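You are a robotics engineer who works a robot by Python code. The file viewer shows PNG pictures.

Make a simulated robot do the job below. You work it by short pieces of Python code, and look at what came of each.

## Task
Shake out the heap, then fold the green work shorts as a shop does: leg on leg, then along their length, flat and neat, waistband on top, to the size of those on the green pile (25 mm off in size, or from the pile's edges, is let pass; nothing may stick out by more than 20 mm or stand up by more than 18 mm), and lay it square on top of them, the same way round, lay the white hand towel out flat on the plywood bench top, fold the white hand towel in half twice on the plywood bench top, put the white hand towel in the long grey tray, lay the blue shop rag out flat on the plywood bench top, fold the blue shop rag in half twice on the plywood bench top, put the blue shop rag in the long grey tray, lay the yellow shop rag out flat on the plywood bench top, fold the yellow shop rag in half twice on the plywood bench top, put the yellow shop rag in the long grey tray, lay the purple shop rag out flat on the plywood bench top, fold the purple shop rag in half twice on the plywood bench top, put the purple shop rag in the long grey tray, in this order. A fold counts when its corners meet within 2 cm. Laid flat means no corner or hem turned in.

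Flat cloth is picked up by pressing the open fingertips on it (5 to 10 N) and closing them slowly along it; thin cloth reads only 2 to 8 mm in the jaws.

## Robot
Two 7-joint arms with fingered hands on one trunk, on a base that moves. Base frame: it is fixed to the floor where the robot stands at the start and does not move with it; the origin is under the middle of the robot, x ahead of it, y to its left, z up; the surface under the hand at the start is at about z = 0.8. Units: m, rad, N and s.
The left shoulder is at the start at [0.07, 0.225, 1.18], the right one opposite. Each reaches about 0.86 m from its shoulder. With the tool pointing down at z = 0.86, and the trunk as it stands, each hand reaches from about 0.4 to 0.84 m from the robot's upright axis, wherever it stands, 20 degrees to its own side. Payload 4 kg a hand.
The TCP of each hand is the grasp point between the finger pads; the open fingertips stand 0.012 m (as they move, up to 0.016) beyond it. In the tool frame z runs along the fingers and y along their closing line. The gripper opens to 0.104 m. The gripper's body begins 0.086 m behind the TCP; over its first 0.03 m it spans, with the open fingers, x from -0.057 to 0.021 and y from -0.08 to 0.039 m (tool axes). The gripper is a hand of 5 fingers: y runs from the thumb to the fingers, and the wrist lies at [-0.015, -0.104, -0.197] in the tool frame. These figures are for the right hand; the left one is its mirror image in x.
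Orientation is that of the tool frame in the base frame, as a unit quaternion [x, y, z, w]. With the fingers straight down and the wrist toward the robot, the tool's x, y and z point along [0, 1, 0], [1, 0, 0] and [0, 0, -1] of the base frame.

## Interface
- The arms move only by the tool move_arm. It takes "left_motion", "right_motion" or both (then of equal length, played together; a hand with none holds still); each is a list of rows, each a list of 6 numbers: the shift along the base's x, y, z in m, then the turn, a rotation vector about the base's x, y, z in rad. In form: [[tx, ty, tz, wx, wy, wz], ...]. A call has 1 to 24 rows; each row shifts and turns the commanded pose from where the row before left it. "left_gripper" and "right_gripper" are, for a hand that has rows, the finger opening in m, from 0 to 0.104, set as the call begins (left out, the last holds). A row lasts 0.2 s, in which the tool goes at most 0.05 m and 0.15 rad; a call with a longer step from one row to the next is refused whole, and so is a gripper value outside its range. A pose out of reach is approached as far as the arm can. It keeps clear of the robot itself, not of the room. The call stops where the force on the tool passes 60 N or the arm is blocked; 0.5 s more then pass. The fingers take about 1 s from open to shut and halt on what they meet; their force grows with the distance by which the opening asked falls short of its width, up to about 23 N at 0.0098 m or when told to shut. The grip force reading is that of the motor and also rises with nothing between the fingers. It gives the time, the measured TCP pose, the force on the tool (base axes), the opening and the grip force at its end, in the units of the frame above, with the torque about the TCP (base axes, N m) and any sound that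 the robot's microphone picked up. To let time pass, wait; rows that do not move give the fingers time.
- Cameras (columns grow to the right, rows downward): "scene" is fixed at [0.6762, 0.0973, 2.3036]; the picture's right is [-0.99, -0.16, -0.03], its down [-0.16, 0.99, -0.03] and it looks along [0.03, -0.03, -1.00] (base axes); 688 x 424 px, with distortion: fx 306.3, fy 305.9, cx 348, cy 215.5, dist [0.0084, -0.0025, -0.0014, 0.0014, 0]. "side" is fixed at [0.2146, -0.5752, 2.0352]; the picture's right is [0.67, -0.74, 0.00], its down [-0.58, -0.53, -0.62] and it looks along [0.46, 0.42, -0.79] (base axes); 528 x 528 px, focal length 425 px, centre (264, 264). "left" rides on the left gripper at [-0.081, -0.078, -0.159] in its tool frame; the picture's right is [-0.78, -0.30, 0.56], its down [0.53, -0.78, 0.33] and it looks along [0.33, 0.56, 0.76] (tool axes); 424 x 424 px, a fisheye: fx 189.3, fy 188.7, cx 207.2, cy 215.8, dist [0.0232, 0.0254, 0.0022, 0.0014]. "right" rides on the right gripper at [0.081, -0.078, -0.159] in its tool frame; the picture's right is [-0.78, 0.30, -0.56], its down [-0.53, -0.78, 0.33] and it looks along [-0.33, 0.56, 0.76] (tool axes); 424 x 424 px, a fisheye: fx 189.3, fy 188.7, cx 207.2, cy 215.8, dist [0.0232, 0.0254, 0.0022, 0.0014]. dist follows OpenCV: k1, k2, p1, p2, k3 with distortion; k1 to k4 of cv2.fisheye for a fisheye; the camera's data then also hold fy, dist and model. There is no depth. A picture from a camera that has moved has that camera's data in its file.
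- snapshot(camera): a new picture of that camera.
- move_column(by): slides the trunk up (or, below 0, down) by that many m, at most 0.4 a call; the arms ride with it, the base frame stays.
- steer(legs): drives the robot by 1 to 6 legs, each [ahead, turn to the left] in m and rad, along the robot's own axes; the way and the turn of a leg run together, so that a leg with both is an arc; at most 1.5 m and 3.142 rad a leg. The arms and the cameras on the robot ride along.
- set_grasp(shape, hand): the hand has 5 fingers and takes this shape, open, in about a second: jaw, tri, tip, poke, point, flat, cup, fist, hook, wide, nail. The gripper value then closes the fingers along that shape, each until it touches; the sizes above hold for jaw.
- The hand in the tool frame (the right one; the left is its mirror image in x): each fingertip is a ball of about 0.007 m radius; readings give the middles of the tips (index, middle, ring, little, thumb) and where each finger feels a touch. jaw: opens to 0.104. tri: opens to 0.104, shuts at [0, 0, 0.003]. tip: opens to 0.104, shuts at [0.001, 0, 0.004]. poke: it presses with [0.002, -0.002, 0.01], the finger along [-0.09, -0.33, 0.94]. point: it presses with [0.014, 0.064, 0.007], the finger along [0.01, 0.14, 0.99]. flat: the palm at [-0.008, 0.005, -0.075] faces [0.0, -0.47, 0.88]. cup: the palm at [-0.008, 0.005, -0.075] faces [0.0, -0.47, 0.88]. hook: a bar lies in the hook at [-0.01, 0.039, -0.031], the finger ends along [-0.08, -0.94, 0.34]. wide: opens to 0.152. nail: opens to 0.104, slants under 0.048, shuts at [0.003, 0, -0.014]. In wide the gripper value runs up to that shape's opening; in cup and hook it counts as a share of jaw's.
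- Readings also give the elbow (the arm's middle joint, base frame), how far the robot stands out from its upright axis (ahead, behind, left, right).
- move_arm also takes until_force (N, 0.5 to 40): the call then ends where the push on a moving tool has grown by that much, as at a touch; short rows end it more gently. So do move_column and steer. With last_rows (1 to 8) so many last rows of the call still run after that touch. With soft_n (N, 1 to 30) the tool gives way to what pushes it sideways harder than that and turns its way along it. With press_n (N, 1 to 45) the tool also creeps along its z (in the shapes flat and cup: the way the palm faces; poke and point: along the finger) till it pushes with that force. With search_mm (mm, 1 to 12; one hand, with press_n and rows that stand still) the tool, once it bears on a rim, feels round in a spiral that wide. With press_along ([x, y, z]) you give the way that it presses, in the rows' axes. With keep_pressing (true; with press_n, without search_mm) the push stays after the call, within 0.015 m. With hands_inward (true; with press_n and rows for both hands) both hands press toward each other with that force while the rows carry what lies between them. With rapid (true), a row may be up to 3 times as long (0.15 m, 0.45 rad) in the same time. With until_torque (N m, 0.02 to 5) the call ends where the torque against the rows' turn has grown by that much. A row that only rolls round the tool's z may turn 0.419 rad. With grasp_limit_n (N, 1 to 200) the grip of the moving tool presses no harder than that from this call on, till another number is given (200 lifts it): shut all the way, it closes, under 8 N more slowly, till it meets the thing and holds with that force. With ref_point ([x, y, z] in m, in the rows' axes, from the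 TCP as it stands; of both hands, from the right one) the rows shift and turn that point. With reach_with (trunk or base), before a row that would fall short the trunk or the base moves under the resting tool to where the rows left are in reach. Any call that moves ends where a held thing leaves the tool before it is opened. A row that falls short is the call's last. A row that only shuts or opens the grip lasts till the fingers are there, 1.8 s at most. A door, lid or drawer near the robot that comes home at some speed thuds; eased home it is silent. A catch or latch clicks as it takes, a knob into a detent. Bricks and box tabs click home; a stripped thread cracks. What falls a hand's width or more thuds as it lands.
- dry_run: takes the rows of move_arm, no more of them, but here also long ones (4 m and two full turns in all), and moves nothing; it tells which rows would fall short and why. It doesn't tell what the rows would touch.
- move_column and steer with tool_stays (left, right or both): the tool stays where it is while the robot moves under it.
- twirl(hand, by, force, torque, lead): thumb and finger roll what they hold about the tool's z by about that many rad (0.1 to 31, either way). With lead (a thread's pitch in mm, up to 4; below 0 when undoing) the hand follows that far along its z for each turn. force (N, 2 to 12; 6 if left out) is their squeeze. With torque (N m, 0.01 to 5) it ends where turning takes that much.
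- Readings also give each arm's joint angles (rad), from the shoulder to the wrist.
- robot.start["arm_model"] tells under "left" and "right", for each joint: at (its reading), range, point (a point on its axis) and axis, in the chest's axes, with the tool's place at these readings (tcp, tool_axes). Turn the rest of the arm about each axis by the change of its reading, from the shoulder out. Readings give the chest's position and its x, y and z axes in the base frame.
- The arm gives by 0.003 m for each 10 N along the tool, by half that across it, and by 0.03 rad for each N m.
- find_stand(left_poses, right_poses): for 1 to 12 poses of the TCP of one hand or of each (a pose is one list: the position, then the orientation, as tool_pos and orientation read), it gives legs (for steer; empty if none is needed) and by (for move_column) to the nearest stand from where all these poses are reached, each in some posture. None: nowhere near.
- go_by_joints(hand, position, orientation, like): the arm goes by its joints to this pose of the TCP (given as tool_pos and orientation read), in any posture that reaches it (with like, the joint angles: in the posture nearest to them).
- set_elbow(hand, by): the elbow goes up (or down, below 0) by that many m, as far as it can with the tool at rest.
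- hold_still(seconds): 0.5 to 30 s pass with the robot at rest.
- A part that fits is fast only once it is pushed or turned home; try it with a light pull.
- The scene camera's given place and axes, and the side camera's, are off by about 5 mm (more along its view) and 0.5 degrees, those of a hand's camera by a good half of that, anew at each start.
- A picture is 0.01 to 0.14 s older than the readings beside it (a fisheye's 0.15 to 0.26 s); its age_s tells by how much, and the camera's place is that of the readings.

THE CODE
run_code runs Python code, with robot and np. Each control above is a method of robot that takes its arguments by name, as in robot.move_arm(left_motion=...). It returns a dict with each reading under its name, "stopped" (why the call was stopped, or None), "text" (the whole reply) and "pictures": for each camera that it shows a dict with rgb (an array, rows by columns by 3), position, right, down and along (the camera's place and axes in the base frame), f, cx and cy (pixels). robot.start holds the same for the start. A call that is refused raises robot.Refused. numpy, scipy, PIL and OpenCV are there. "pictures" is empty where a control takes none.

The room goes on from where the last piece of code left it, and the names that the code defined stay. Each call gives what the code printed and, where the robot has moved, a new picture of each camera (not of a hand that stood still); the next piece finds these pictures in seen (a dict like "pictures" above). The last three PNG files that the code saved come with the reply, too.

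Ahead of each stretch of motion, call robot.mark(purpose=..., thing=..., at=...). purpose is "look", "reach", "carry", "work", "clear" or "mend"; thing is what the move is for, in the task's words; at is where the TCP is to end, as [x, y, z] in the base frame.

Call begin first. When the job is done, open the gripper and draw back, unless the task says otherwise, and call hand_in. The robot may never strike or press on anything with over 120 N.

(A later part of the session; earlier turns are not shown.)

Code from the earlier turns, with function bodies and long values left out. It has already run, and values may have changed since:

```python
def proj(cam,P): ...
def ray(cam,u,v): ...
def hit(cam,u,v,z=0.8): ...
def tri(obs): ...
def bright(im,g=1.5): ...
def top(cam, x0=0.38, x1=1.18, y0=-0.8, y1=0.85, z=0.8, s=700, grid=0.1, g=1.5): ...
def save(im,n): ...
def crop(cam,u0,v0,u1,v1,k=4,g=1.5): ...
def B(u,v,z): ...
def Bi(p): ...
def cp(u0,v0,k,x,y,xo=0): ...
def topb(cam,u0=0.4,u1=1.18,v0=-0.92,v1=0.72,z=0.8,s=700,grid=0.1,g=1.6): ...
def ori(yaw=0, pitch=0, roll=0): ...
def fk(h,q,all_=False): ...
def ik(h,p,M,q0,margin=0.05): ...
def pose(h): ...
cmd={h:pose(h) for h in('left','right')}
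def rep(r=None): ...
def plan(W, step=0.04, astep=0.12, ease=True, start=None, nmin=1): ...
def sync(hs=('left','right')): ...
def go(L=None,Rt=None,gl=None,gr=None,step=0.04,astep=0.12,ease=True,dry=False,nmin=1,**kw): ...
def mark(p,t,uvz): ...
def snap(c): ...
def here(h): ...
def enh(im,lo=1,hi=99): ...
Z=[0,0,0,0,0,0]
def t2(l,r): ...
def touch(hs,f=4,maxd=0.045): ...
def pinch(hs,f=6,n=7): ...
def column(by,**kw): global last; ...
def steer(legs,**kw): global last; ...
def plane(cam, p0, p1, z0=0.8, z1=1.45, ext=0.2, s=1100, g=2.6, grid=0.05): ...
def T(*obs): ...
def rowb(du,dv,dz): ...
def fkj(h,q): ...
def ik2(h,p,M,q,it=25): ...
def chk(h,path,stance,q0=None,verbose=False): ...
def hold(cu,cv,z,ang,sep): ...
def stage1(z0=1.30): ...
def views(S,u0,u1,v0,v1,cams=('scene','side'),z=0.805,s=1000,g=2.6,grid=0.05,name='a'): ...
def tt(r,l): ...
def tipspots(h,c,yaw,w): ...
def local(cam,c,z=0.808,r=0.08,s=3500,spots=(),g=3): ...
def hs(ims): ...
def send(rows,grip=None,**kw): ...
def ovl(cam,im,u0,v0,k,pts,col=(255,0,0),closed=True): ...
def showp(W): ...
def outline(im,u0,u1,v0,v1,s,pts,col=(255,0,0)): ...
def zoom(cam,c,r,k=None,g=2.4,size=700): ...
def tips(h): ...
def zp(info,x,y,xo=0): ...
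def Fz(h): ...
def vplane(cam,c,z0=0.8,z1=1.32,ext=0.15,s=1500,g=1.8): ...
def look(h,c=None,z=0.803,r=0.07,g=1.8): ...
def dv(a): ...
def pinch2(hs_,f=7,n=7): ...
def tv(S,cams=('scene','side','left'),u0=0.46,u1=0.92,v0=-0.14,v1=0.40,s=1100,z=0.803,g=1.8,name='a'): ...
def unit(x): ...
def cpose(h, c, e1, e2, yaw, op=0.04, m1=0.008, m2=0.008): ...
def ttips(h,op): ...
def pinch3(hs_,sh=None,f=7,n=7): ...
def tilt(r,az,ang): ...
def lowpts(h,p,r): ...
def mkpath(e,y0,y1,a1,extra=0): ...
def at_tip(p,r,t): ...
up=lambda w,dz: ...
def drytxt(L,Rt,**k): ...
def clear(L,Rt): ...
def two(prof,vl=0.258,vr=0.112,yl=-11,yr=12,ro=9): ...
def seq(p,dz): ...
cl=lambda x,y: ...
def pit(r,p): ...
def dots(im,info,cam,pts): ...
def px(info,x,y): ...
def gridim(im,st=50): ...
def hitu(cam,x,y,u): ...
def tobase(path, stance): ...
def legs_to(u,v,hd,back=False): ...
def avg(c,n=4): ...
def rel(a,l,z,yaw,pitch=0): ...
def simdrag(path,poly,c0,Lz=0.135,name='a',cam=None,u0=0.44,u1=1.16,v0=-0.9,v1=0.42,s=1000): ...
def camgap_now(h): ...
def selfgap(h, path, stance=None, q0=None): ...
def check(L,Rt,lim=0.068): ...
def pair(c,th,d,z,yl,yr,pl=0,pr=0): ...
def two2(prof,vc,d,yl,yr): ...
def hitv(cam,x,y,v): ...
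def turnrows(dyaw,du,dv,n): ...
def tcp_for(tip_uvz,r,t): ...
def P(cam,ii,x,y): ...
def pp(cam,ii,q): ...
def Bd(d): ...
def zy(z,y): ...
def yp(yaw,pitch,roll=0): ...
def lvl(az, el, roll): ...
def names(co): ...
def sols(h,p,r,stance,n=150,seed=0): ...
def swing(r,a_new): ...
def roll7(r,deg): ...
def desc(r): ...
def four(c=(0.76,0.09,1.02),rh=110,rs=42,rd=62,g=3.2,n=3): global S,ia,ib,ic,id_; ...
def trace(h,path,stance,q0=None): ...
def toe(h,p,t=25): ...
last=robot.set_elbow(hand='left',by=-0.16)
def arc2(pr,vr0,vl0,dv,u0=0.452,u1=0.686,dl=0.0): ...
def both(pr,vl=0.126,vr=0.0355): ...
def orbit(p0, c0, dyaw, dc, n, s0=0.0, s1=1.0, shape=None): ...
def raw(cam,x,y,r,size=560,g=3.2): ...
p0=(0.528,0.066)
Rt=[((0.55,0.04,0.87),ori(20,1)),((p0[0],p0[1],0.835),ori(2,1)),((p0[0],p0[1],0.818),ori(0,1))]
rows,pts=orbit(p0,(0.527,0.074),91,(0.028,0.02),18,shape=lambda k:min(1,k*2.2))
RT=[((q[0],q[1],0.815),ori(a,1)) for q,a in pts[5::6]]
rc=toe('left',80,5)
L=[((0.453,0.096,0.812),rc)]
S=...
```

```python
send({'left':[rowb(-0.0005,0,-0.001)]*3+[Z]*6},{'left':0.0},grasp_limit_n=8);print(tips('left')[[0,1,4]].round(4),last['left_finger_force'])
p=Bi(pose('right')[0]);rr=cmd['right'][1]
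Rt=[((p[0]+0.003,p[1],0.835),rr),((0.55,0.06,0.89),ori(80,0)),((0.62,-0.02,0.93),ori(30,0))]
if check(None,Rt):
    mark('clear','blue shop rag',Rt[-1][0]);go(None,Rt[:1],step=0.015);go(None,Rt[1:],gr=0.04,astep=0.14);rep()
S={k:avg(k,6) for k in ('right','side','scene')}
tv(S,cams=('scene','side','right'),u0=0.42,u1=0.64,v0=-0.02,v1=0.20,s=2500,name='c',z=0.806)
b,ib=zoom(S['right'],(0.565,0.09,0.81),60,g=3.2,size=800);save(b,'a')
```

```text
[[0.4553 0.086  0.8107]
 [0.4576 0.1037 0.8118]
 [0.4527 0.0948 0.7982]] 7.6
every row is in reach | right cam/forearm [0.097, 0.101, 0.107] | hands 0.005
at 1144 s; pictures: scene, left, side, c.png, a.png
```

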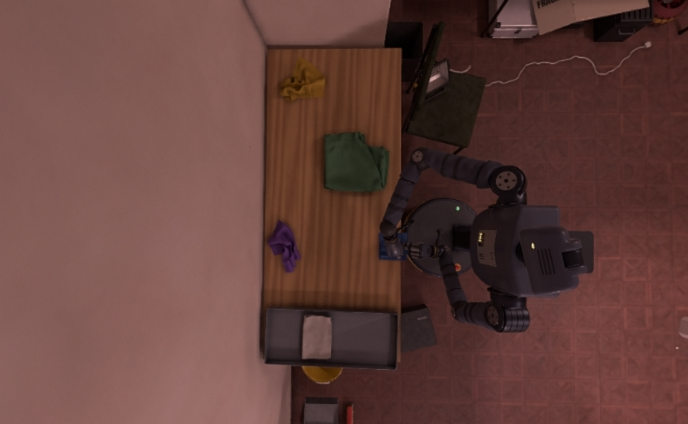

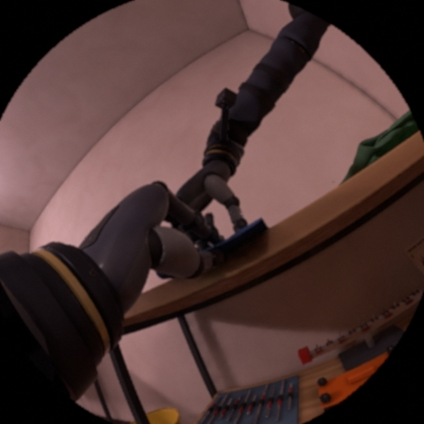

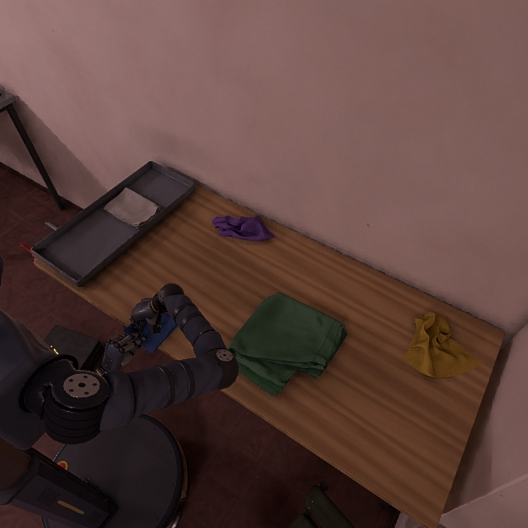

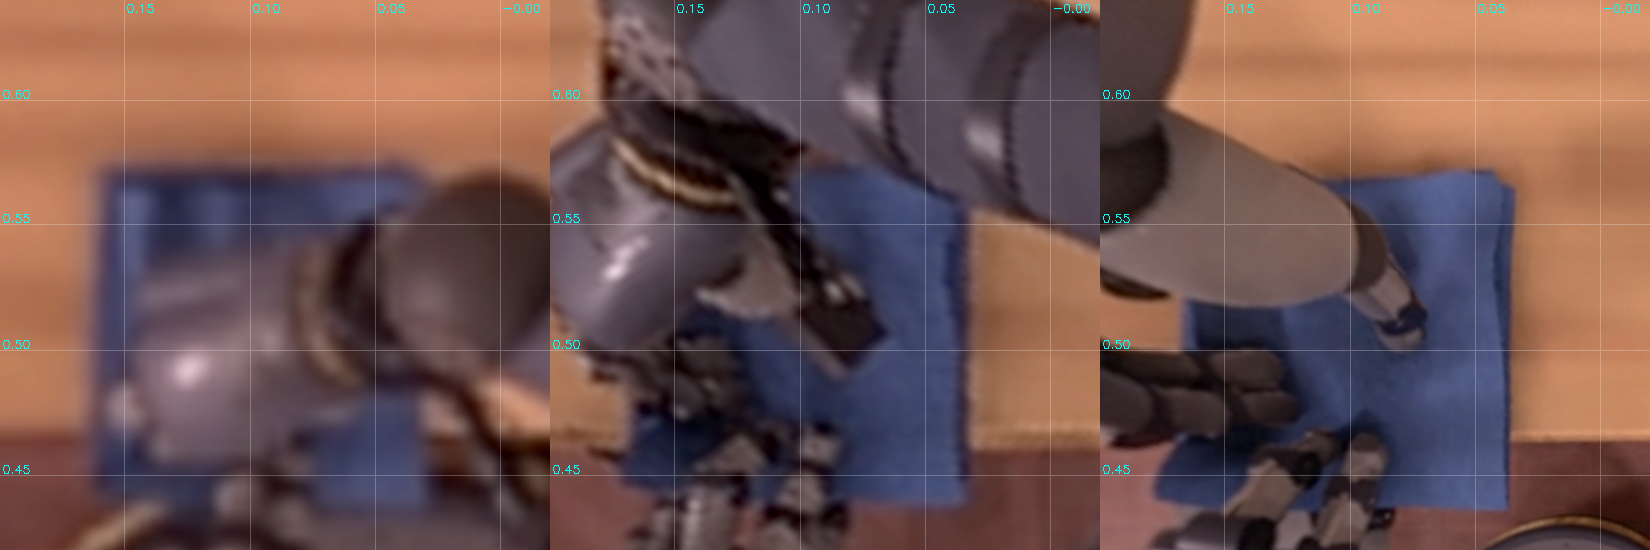

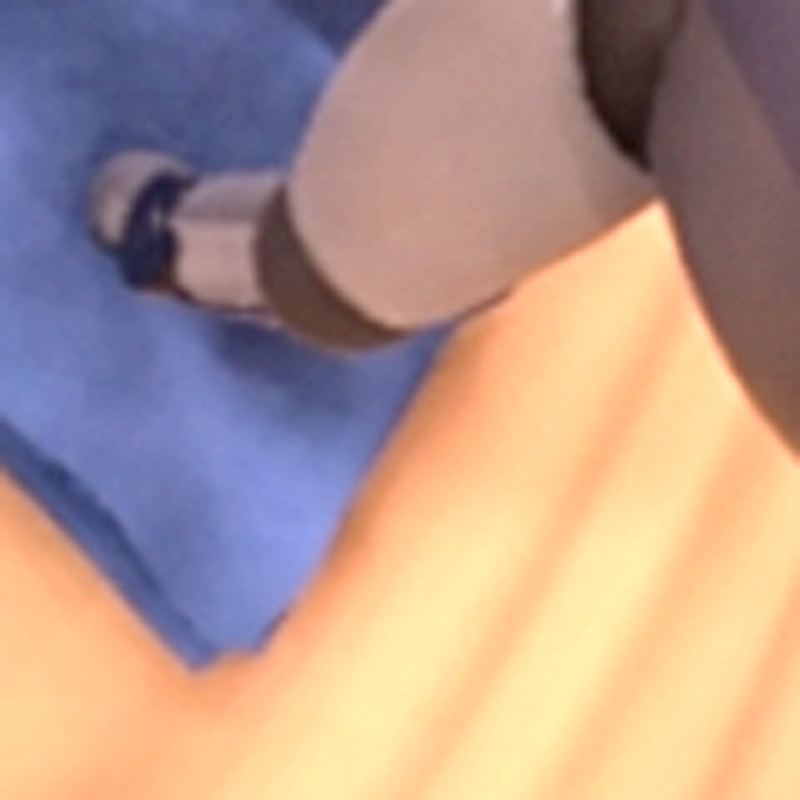

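```python
import inspect
rep()
```

```text
t 1142.4 stopped None base [0.0829, 0.0853, 0.146] chest z 1.2447
  left uvz [0.4517 0.0952 0.8101] yaw 1 z [ 0.98 -0.09 -0.17] F [0.6, -0.4, 1.0] w 0.0001 g 7.6 q [ 0.12  0.3  -1.53  1.28 -1.91 -1.68  2.19] el [0.21 0.37 0.93]
  right uvz [0.4916 0.1002 0.8131] yaw 113 z [-0.01  0.01 -1.  ] F [0.9, 0.6, 3.5] w 0.0411 g 0.5 q [ 1.    0.42 -1.54  1.59  1.59 -0.96 -1.  ] el [ 0.43 -0.27  1.07]
at 1144 s; pictures: none, as the robot has not moved
```

```python
Rt=[((0.497,0.10,0.835),ori(113)),((0.54,0.07,0.885),ori(85)),((0.60,-0.03,0.94),ori(35))]
check(None,Rt,lim=0.05)
for w in Rt:
    print(clear([(None,None)],[w]))
path=[((0.45,0.11,0.86),toe('left',75,5)),((0.48,0.18,0.97),toe('left',45,5)),((0.62,0.38,1.0),toe('left',25,5)),((0.785,0.54,0.99),ori(0,20)),((0.785,0.54,0.935),ori(0,20)),((0.755,0.54,0.895),ori(0,25)),((0.71,0.54,0.855),ori(0,30)),((0.668,0.54,0.828),ori(0,37)),((0.60,0.54,0.85),ori(0,37))]
for st in [(0.095,0.072,0,1.245),(0.095,0.072,0,1.18),(0.095,0.072,15,1.2),(0.095,0.072,25,1.2)]:
    print(st,chk('left',path,st))
four((0.50,0.095,0.81),110,30,42,g=2.4)
```

```text
every row is in reach | right cam/forearm [0.097, 0.101, 0.107] | hands 0.006
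(np.float64(0.006), 0, 2, (np.int64(7), np.int64(7)))
(np.float64(0.004), 0, 10, (np.int64(7), np.int64(7)))
(np.float64(0.003), 0, 24, (np.int64(7), np.int64(7)))
(0.095, 0.072, 0, 1.245) e0.000/0.000 x0.47 m0.48 | e0.000/0.000 x0.25 m0.05 | e0.000/0.008 x0.32 m0.30 | e0.000/0.000 x0.53 m1.21 | e0.000/0.000 x0.55 m1.19 | e0.000/0.000 x0.53 m1.20 | e0.000/0.000 x0.52 m1.12 | e0.000/0.000 x0.51 m1.09 | e0.000/0.000 x0.46 m0.76
(0.095, 0.072, 0, 1.18) e0.000/0.000 x0.41 m0.56 | e0.039/0.039 x0.25 m0.04 | e0.000/0.051 x0.30 m0.24 | e0.000/0.000 x0.52 m1.16 | e0.000/0.000 x0.53 m1.20 | e0.000/0.000 x0.51 m1.08 | e0.000/0.000 x0.49 m0.97 | e0.000/0.000 x0.47 m0.90 | e0.000/0.000 x0.42 m0.65
(0.095, 0.072, 15, 1.2) e0.000/0.000 x0.44 m0.72 | e0.000/0.000 x0.25 m0.05 | e0.000/0.000 x0.36 m0.44 | e0.000/0.000 x0.57 m1.01 | e0.000/0.000 x0.58 m0.95 | e0.000/0.000 x0.56 m1.09 | e0.000/0.000 x0.54 m1.17 | e0.000/0.000 x0.52 m1.13 | e0.000/0.000 x0.46 m0.85
(0.095, 0.072, 25, 1.2) e0.000/0.000 x0.46 m0.71 | e0.000/0.000 x0.28 m0.15 | e0.000/0.000 x0.40 m0.59 | e0.000/0.000 x0.61 m0.69 | e0.000/0.000 x0.62 m0.60 | e0.000/0.000 x0.60 m0.79 | e0.000/0.000 x0.57 m0.92 | e0.000/0.000 x0.55 m1.00 | e0.000/0.000 x0.49 m0.98
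at 1144 s; pictures: scene, side, a.png, b.png
```

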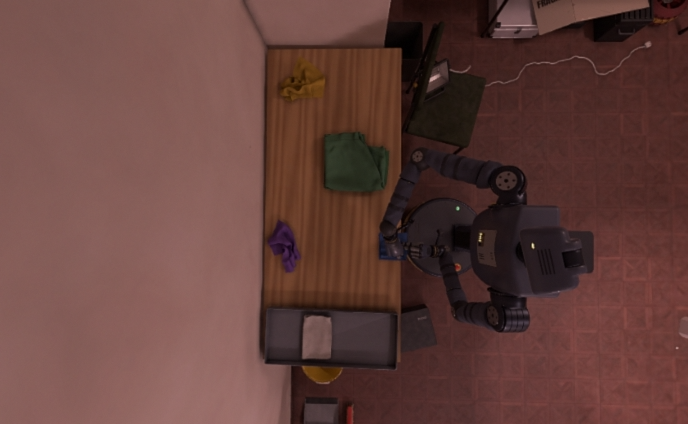

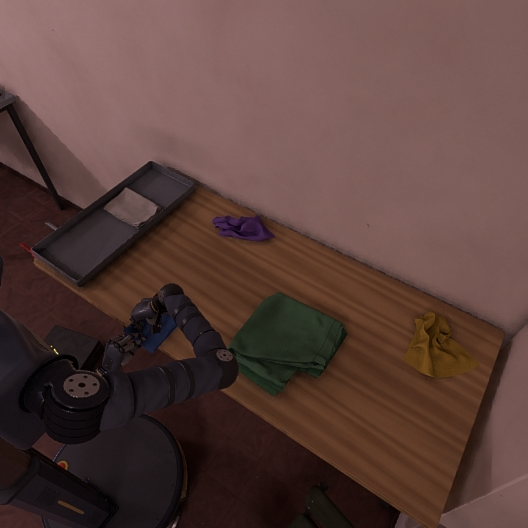

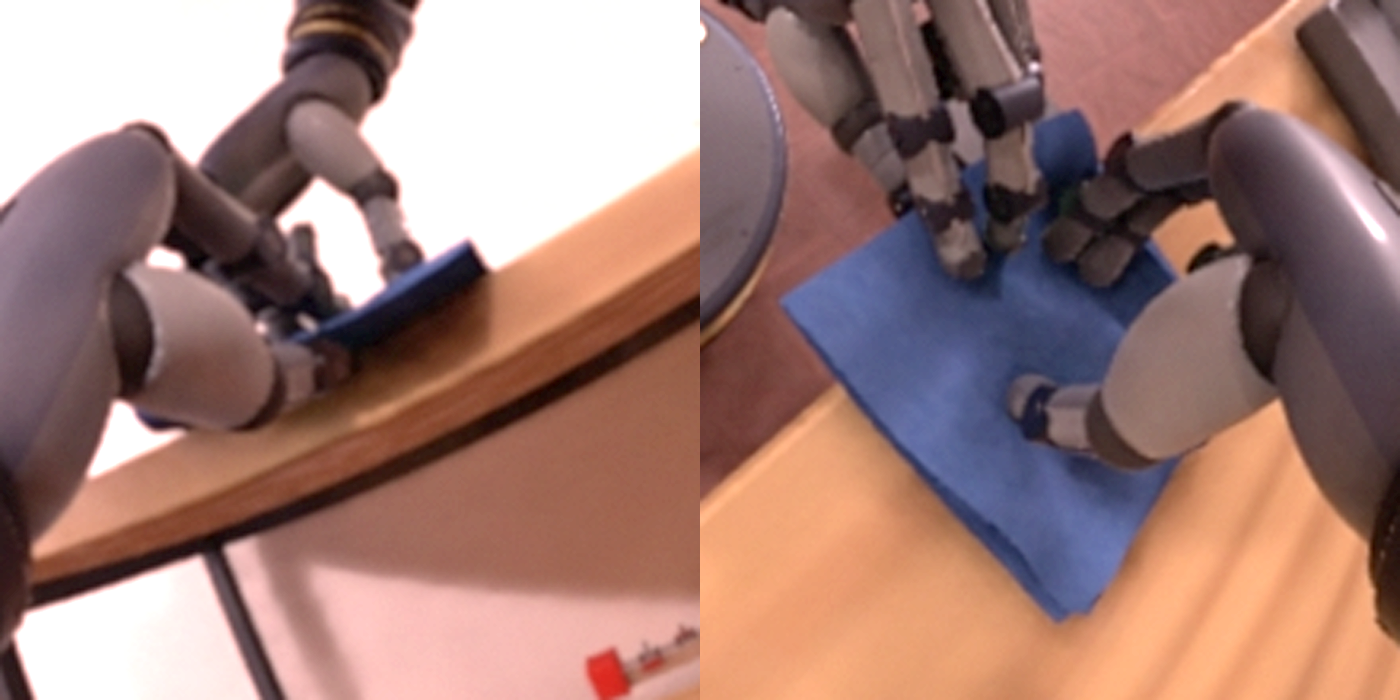

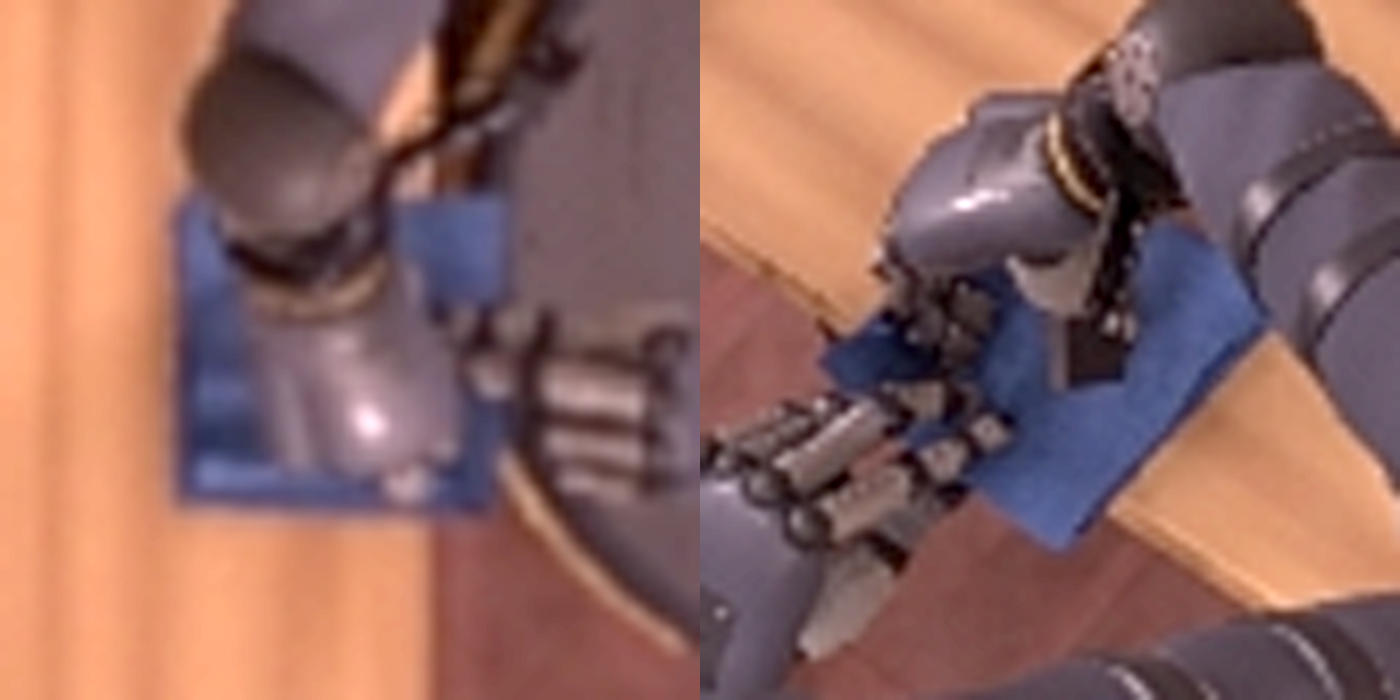

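```python
Rt=[((0.508,0.10,0.838),ori(113)),((0.56,0.06,0.895),ori(90)),((0.62,-0.06,0.96),ori(35)),((0.60,-0.14,1.0),ori(10))]
check(None,Rt,lim=0.05)
mark('clear','blue shop rag',Rt[-1][0])
go(None,Rt,step=0.035,astep=0.14);rep()
four((0.50,0.095,0.81),110,30,42,g=2.4)
```

```text
every row is in reach | right cam/forearm [0.096, 0.099, 0.106, 0.107] | hands 0.009
t 1147.4 stopped None base [0.0829, 0.0853, 0.146] chest z 1.2463
  left uvz [0.4518 0.0953 0.81  ] yaw 1 z [ 0.98 -0.09 -0.17] F [-0.8, -0.4, 1.0] w 0.0001 g 8.1 q [ 0.12  0.29 -1.53  1.27 -1.91 -1.68  2.2 ] el [0.21 0.37 0.93]
  right uvz [ 0.599  -0.1401  1.0004] yaw 10 z [ 0.  0. -1.] F [-0.2, -0.3, 0.2] w 0.054 g 0.1 q [ 1.16  1.06 -1.26  2.16  0.86 -1.23  0.95] el [ 0.33 -0.43  1.18]
at 1147 s; pictures: scene, right, side, a.png, b.png
```

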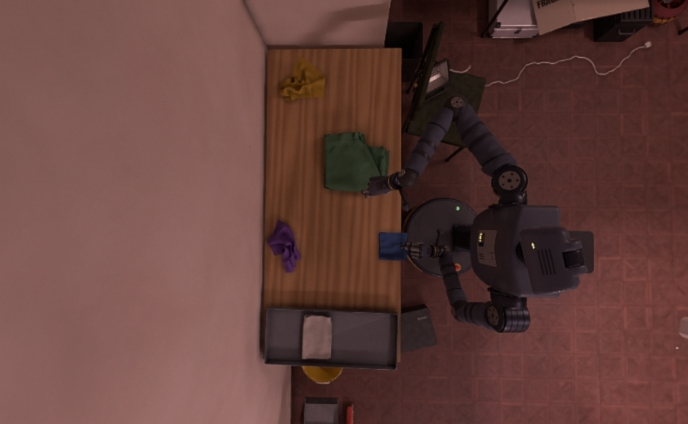

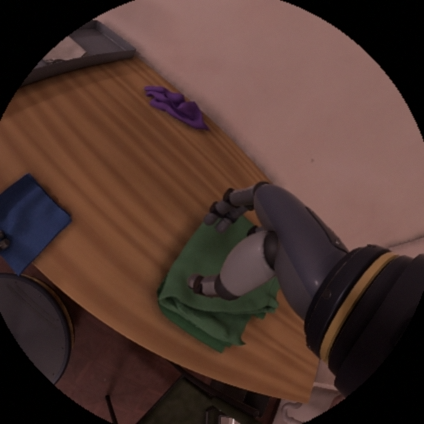

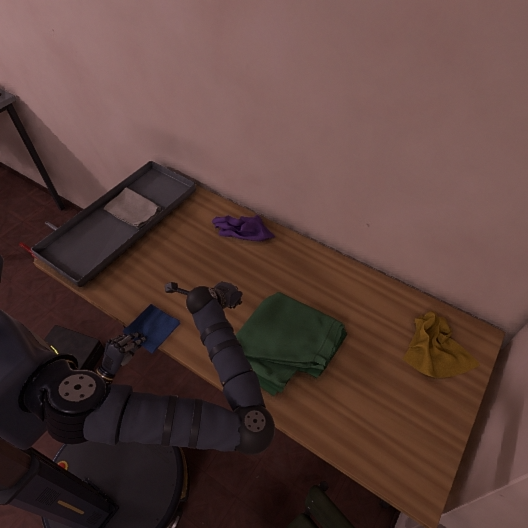

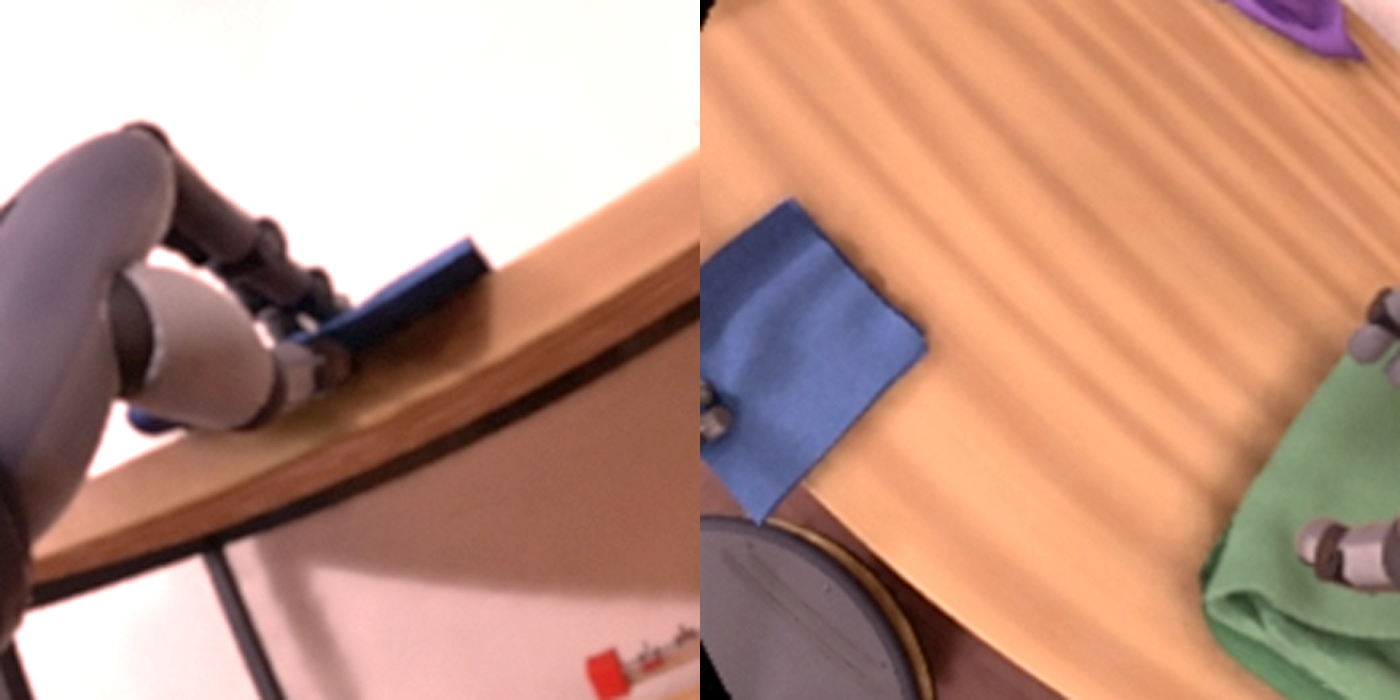

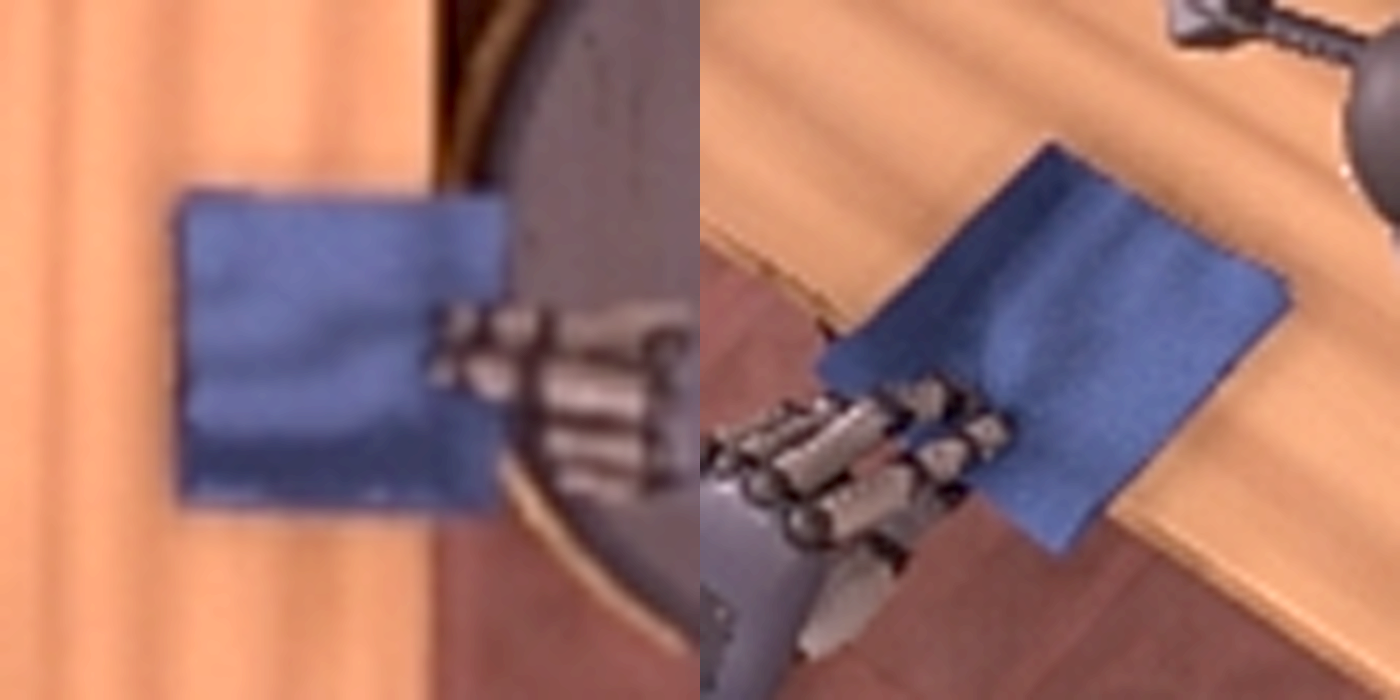

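```python
L=[((0.456,0.096,0.845),toe('left',72,5)),((0.485,0.10,0.905),toe('left',52,5)),((0.55,0.125,0.965),toe('left',30,5)),((0.66,0.30,1.01),toe('left',20,5)),((0.77,0.52,1.0),toe('left',20,5)),((0.78,0.54,0.975),toe('left',20,5))]
print(chk('left',L,(0.095,0.072,0,1.245)))
if check(L,None):
    mark('carry','blue shop rag',L[-1][0])
    go(L,None,step=0.035,astep=0.11);rep()
    four((0.77,0.54,0.88),110,45,55,g=2.4)
```

```text
e0.000/0.000 x0.48 m0.50 | e0.000/0.000 x0.36 m0.43 | e0.000/0.000 x0.29 m0.19 | e0.000/0.000 x0.34 m0.38 | e0.000/0.000 x0.52 m1.13 | e0.000/0.000 x0.54 m1.22
every row is in reach | left cam/forearm [0.107, 0.107, 0.107, 0.107, 0.107, 0.107] | hands 0.145
t 1152.5 stopped None base [0.0829, 0.0853, 0.146] chest z 1.2456
  left uvz [0.7797 0.5387 0.9745] yaw -0 z [ 0.35 -0.09 -0.93] F [0.1, -1.1, 0.1] w 0.0001 g 7.7 q [ 0.7   1.01 -0.59  1.28  1.16 -0.62  0.04] el [0.3  0.57 1.11]
  right uvz [ 0.5992 -0.1403  0.9999] yaw 10 z [ 0.  0. -1.] F [-0.4, -0.4, -1.3] w 0.054 g 0.0 q [ 1.16  1.06 -1.26  2.16  0.87 -1.23  0.94] el [ 0.33 -0.43  1.18]
at 1153 s; pictures: scene, left, side, a.png, b.png
```

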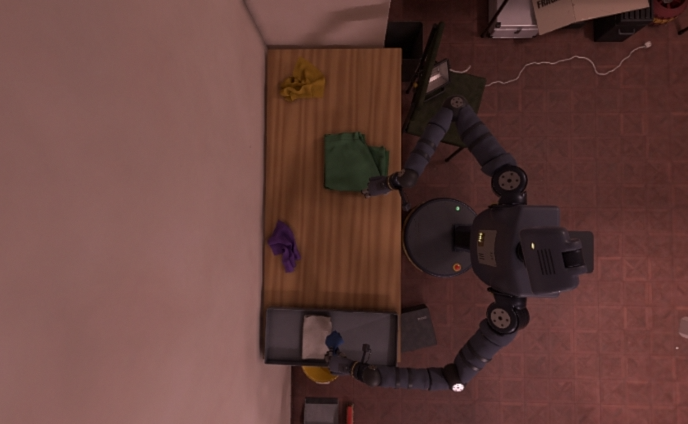

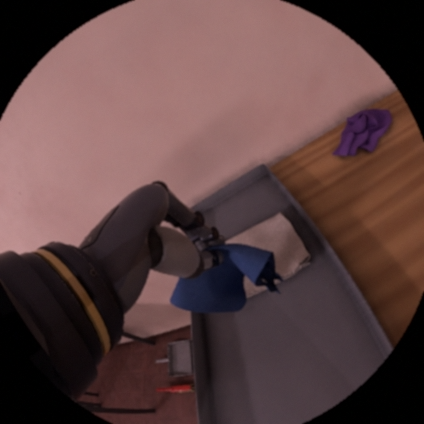

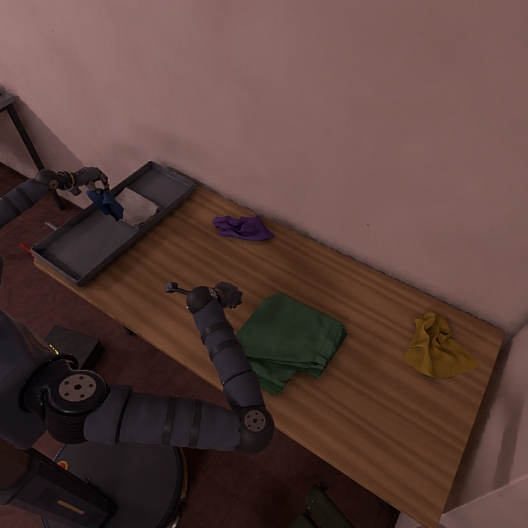

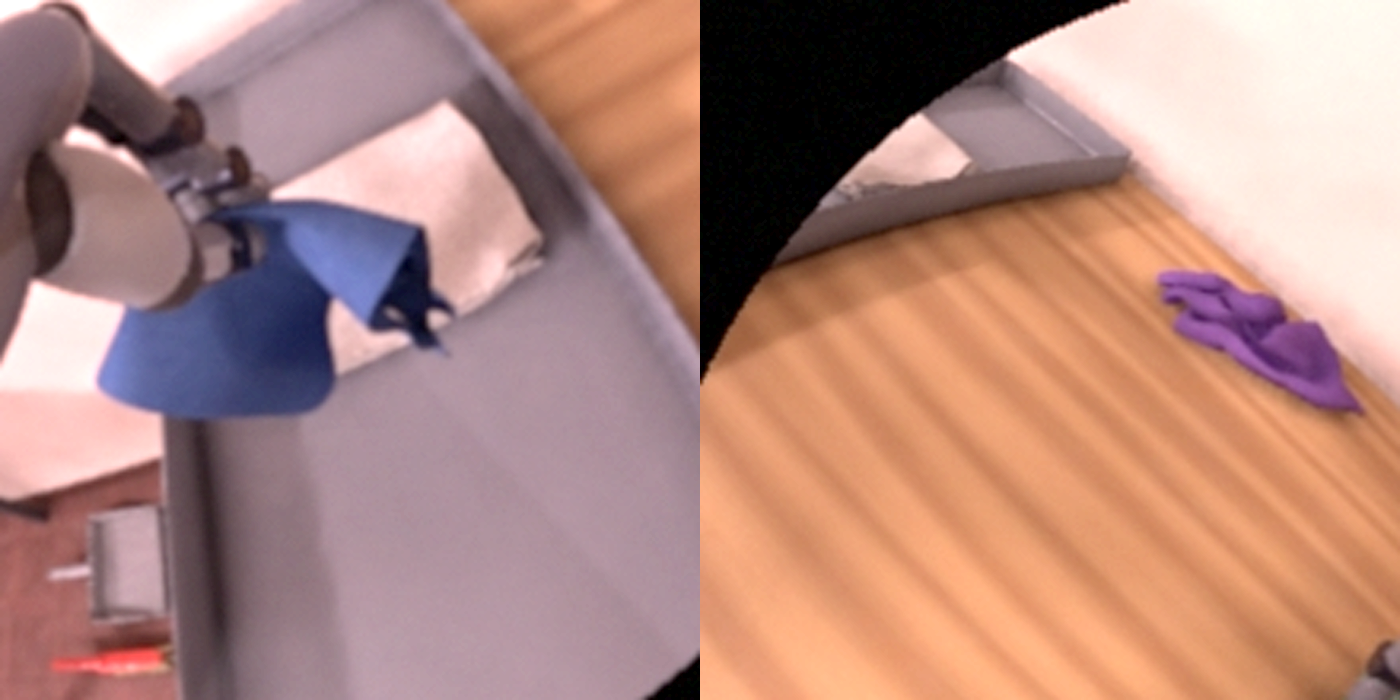

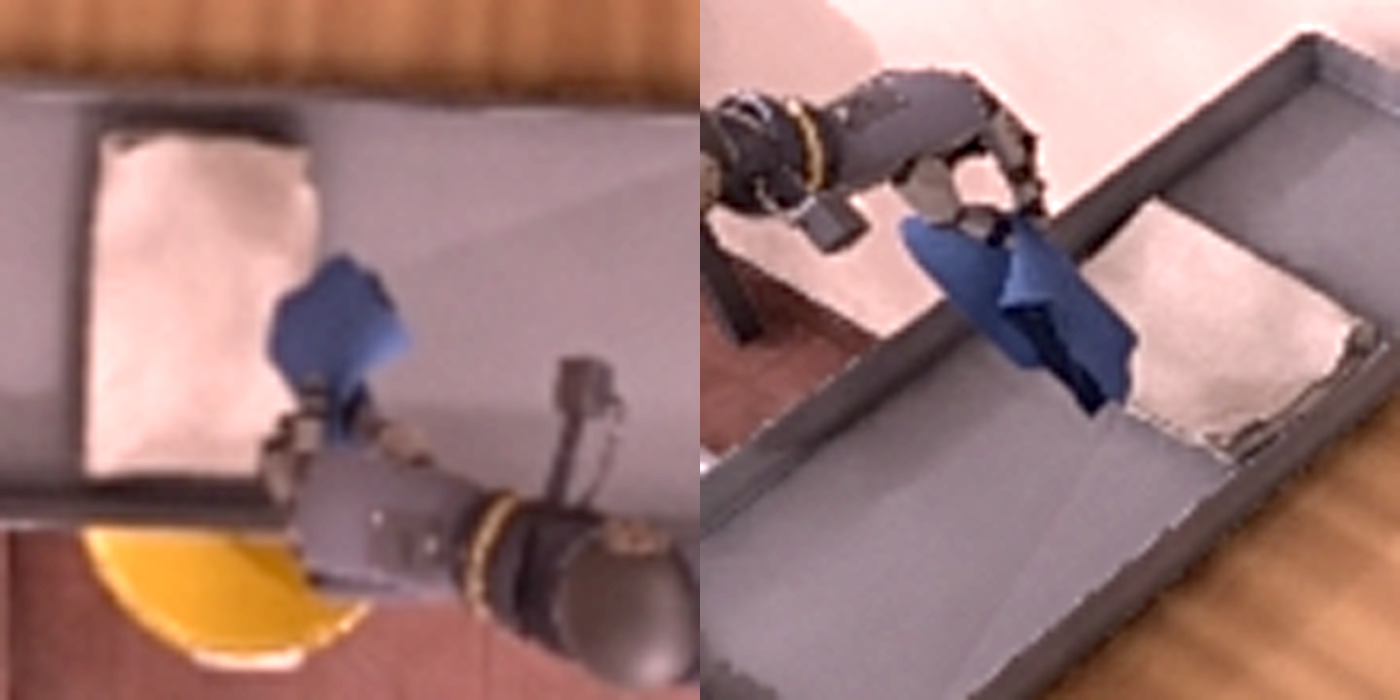

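```python
S={k:avg(k,4) for k in ('scene','side','left')}
a,ia=zoom(S['left'],(0.765,0.53,0.92),75,g=3.2);b,id_=zoom(S['side'],(0.77,0.53,0.91),30,g=3.2);save(hs([a,b]),'a')
a,ic=zoom(S['scene'],(0.77,0.53,0.92),24,g=3.2);save(a,'b')
print(tips('left').round(3))
```

```text
[[0.782 0.53  0.972]
 [0.784 0.547 0.97 ]
 [0.754 0.569 1.032]
 [0.752 0.582 1.035]
 [0.77  0.538 0.968]]
at 1153 s; pictures: a.png, b.png
```

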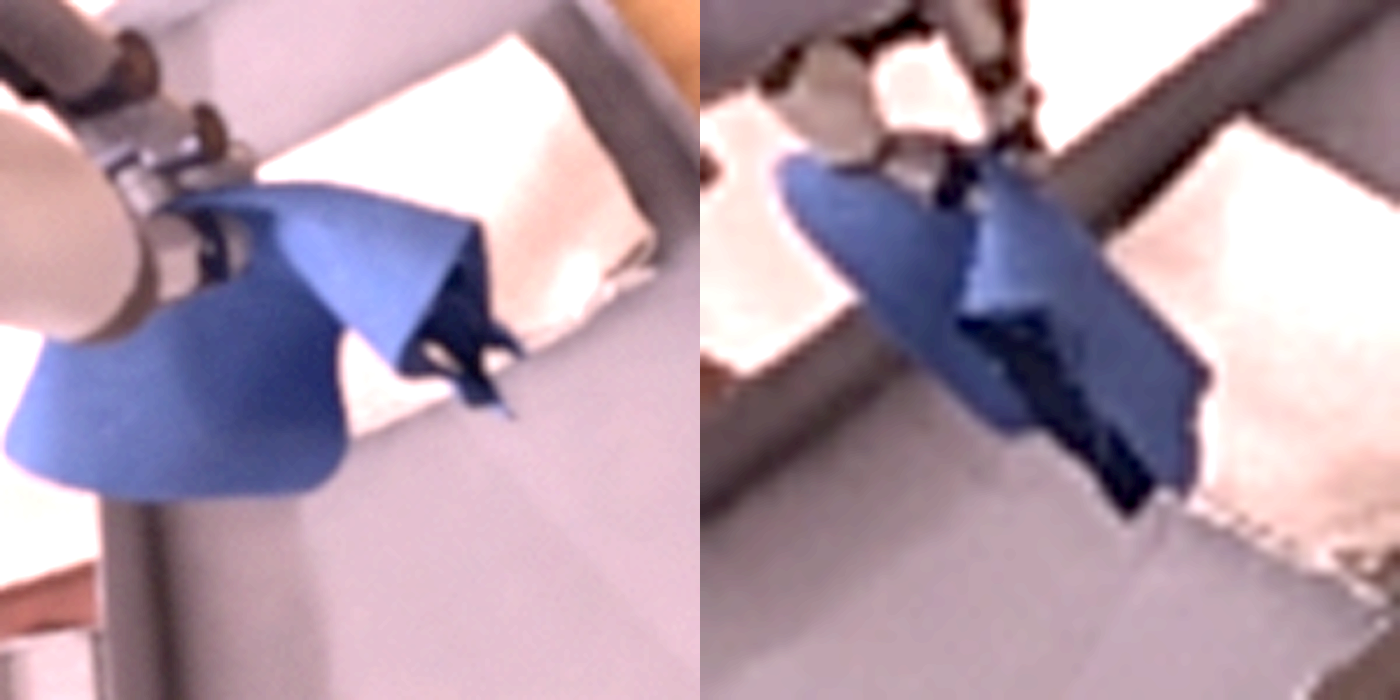

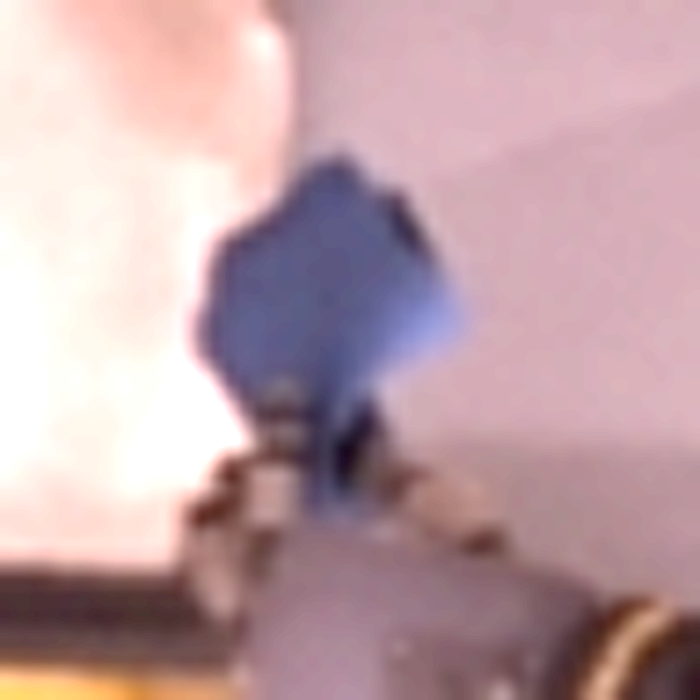

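```python
L=[((0.765,0.54,0.94),toe('left',28,5)),((0.738,0.54,0.908),toe('left',35,5)),((0.705,0.54,0.875),toe('left',40,5)),((0.688,0.54,0.858),toe('left',40,5))]
if check(L,None):
    mark('carry','blue shop rag',(0.665,0.54,0.83))
    go(L,None,step=0.018,astep=0.08);rep()
    S={k:avg(k,4) for k in ('scene','side','left')}
    a,ia=zoom(S['left'],(0.72,0.53,0.83),90,g=3.0);b,id_=zoom(S['side'],(0.72,0.53,0.83),35,g=3.0);save(hs([a,b]),'a')
    a,ic=zoom(S['scene'],(0.72,0.53,0.83),30,g=3.0);save(a,'b')
```

```text
every row is in reach | left cam/forearm [0.107, 0.107, 0.107, 0.107] | hands 0.518
t 1155.8 stopped None base [0.0829, 0.0853, 0.146] chest z 1.2458
  left uvz [0.6888 0.5386 0.8582] yaw 0 z [ 0.64 -0.09 -0.76] F [0.8, 0.4, 0.5] w 0.0001 g 8.4 q [ 0.04  1.   -0.39  1.4   0.99  0.15  0.11] el [0.2  0.57 1.06]
  right uvz [ 0.5992 -0.1402  0.9999] yaw 10 z [ 0.  0. -1.] F [0.2, -0.4, 0.2] w 0.054 g 0.1 q [ 1.16  1.06 -1.26  2.16  0.87 -1.23  0.94] el [ 0.33 -0.43  1.18]
at 1156 s; pictures: scene, left, side, a.png, b.png
```

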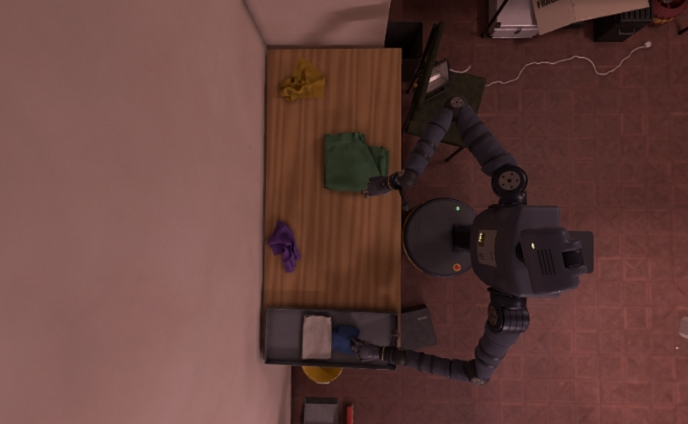

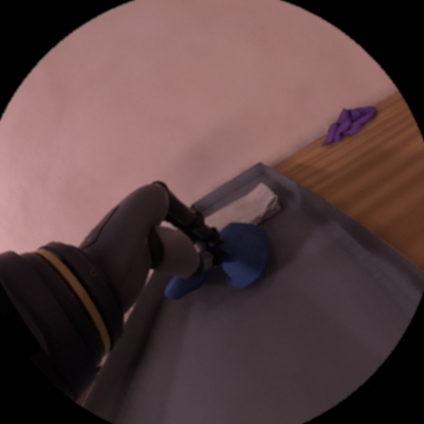

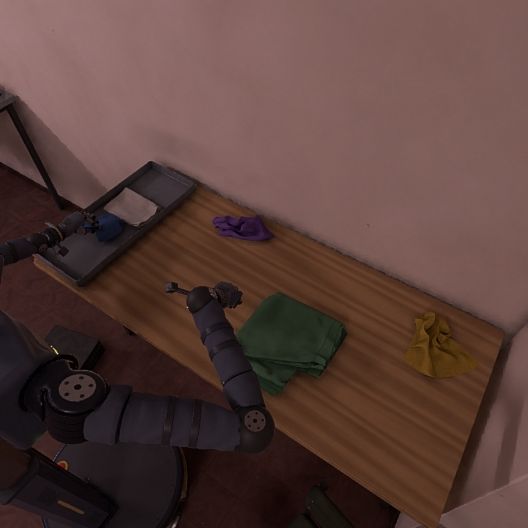

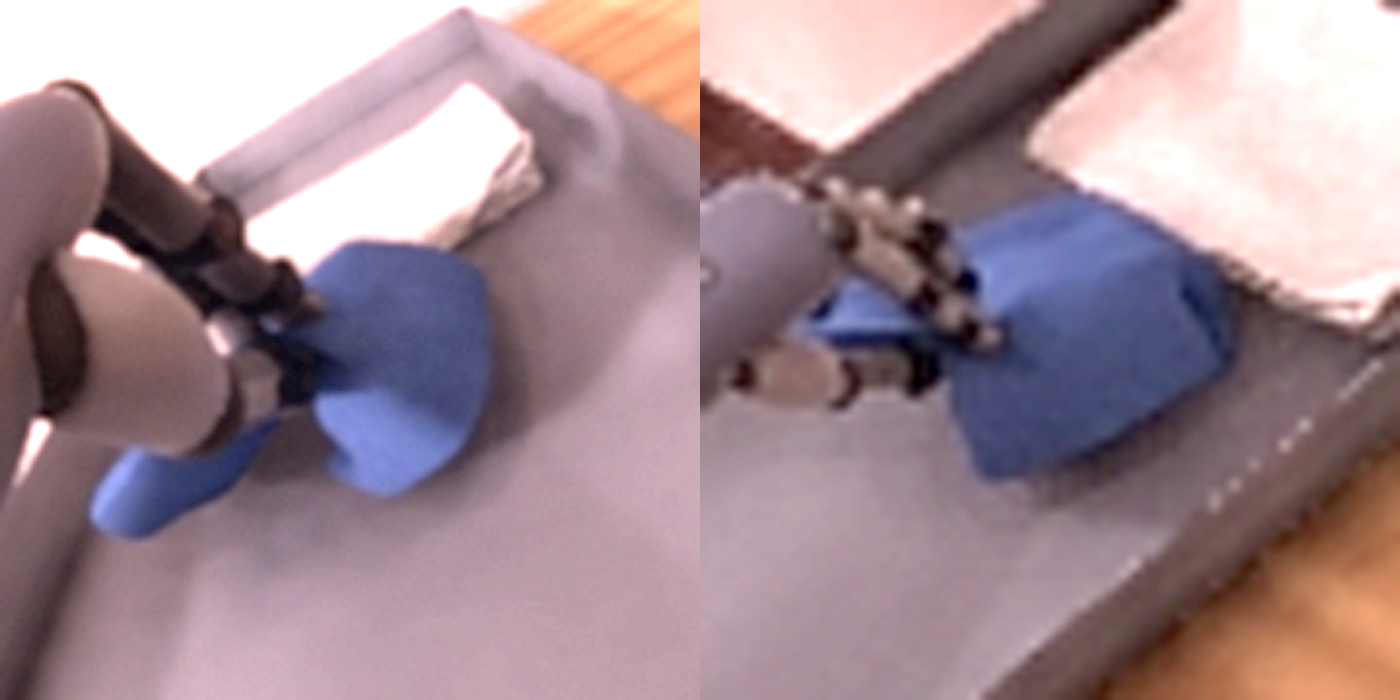

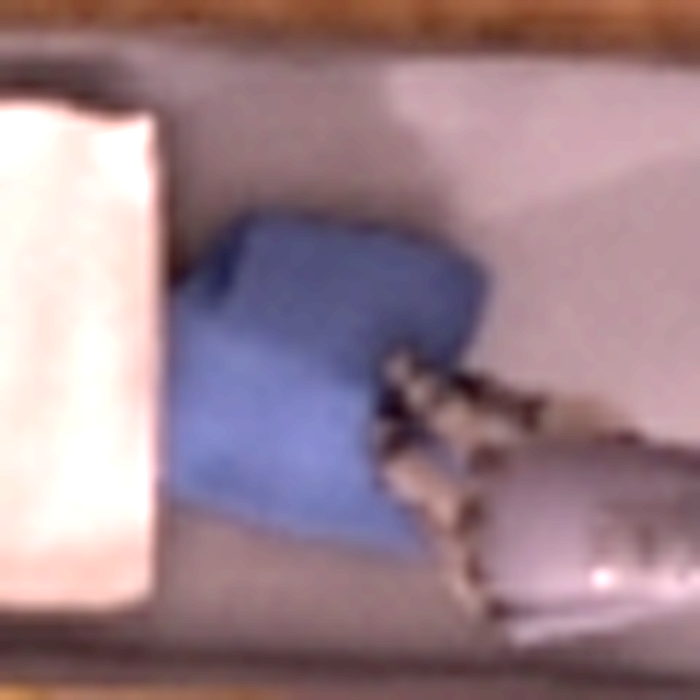

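```python
print(T(P('left',ia,385,497),P('side',id_,285,477),P('scene',ic,487,275)))
print(T(P('left',ia,105,535),P('side',id_,108,325)))
for z in (0.805,0.815,0.825,0.835): print(z,Bi(hit('left',*px(ia,330,470),z)).round(3),Bi(hit('left',*px(ia,385,497),z)).round(3),Bi(hit('left',*px(ia,490,340),z)).round(3),Bi(hit('left',*px(ia,480,265),z)).round(3))
for p in [(250,212),(175,290),(165,490),(425,552),(400,218)]: print(p,Bi(hit('scene',*px(ic,*p),0.812)).round(3))
a,ia2=zoom(S['left'],(0.69,0.50,0.83),45,g=3.6);b,id2=zoom(S['side'],(0.73,0.50,0.82),20,g=3.6);save(hs([a,b]),'a')
print(tips('left').round(3))
```

```text
Traceback (most recent call last):
  File "code449", line 1, in <module>
    print(T(P('left',ia,385,497),P('side',id_,285,477),P('scene',ic,487,275)))
          ~^^^^^^^^^^^^^^^^^^^^^^^^^^^^^^^^^^^^^^^^^^^^^^^^^^^^^^^^^^^^^^^^^^
  File "code24", line 3, in T
    p,e=tri(obs);return Bi(p).round(4),np.round(e,4)
        ~~~^^^^^
  File "code2", line 41, in tri
    d=ray(c,u,v);M=np.eye(3)-np.outer(d,d);A+=M;b+=M@c['position']
  File "code2", line 22, in ray
    fx=cam['f'];fy=cam.get('fy',fx);m=cam.get('model')
       ~~~^^^^^
TypeError: string indices must be integers, not 'str'
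at 1156 s; pictures: none, as the robot has not moved
```

```python
Lc,Sc,Dc=S['left'],S['scene'],S['side']
print(T(P(Lc,ia,385,497),P(Dc,id_,285,477),P(Sc,ic,487,275)))
print(T(P(Lc,ia,105,535),P(Dc,id_,108,325)))
for z in (0.805,0.815,0.825,0.835): print(z,[Bi(hit(Lc,*px(ia,*p),z)).round(3)[:2] for p in [(330,470),(385,497),(490,340),(480,265)]])
for p in [(250,212),(175,290),(165,490),(425,552),(400,218)]: print(p,Bi(hit(Sc,*px(ic,*p),0.812)).round(3))
a,ia2=zoom(S['left'],(0.69,0.50,0.83),45,g=3.6);b,id2=zoom(S['side'],(0.73,0.50,0.82),20,g=3.6);save(hs([a,b]),'a')
print(tips('left').round(3))
```

```text
(array([0.6647, 0.5147, 0.8178]), array([0.0132, 0.0032, 0.0141]))
(array([0.6768, 0.6147, 0.8354]), array([0.0017, 0.0017]))
0.805 [array([0.704, 0.553]), array([0.681, 0.535]), array([0.729, 0.492]), array([0.78 , 0.486])]
0.815 [array([0.69 , 0.547]), array([0.669, 0.53 ]), array([0.714, 0.491]), array([0.761, 0.485])]
0.825 [array([0.676, 0.541]), array([0.656, 0.525]), array([0.698, 0.489]), array([0.741, 0.484])]
0.835 [array([0.662, 0.534]), array([0.644, 0.52 ]), array([0.682, 0.488]), array([0.721, 0.483])]
(250, 212) [0.763 0.478 0.812]
(175, 290) [0.794 0.51  0.812]
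(165, 490) [0.797 0.592 0.812]
(425, 552) [0.69  0.615 0.812]
(400, 218) [0.701 0.479 0.812]
[[0.692 0.529 0.856]
 [0.694 0.547 0.856]
 [0.645 0.569 0.904]
 [0.642 0.582 0.906]
 [0.682 0.538 0.848]]
at 1156 s; pictures: a.png
```

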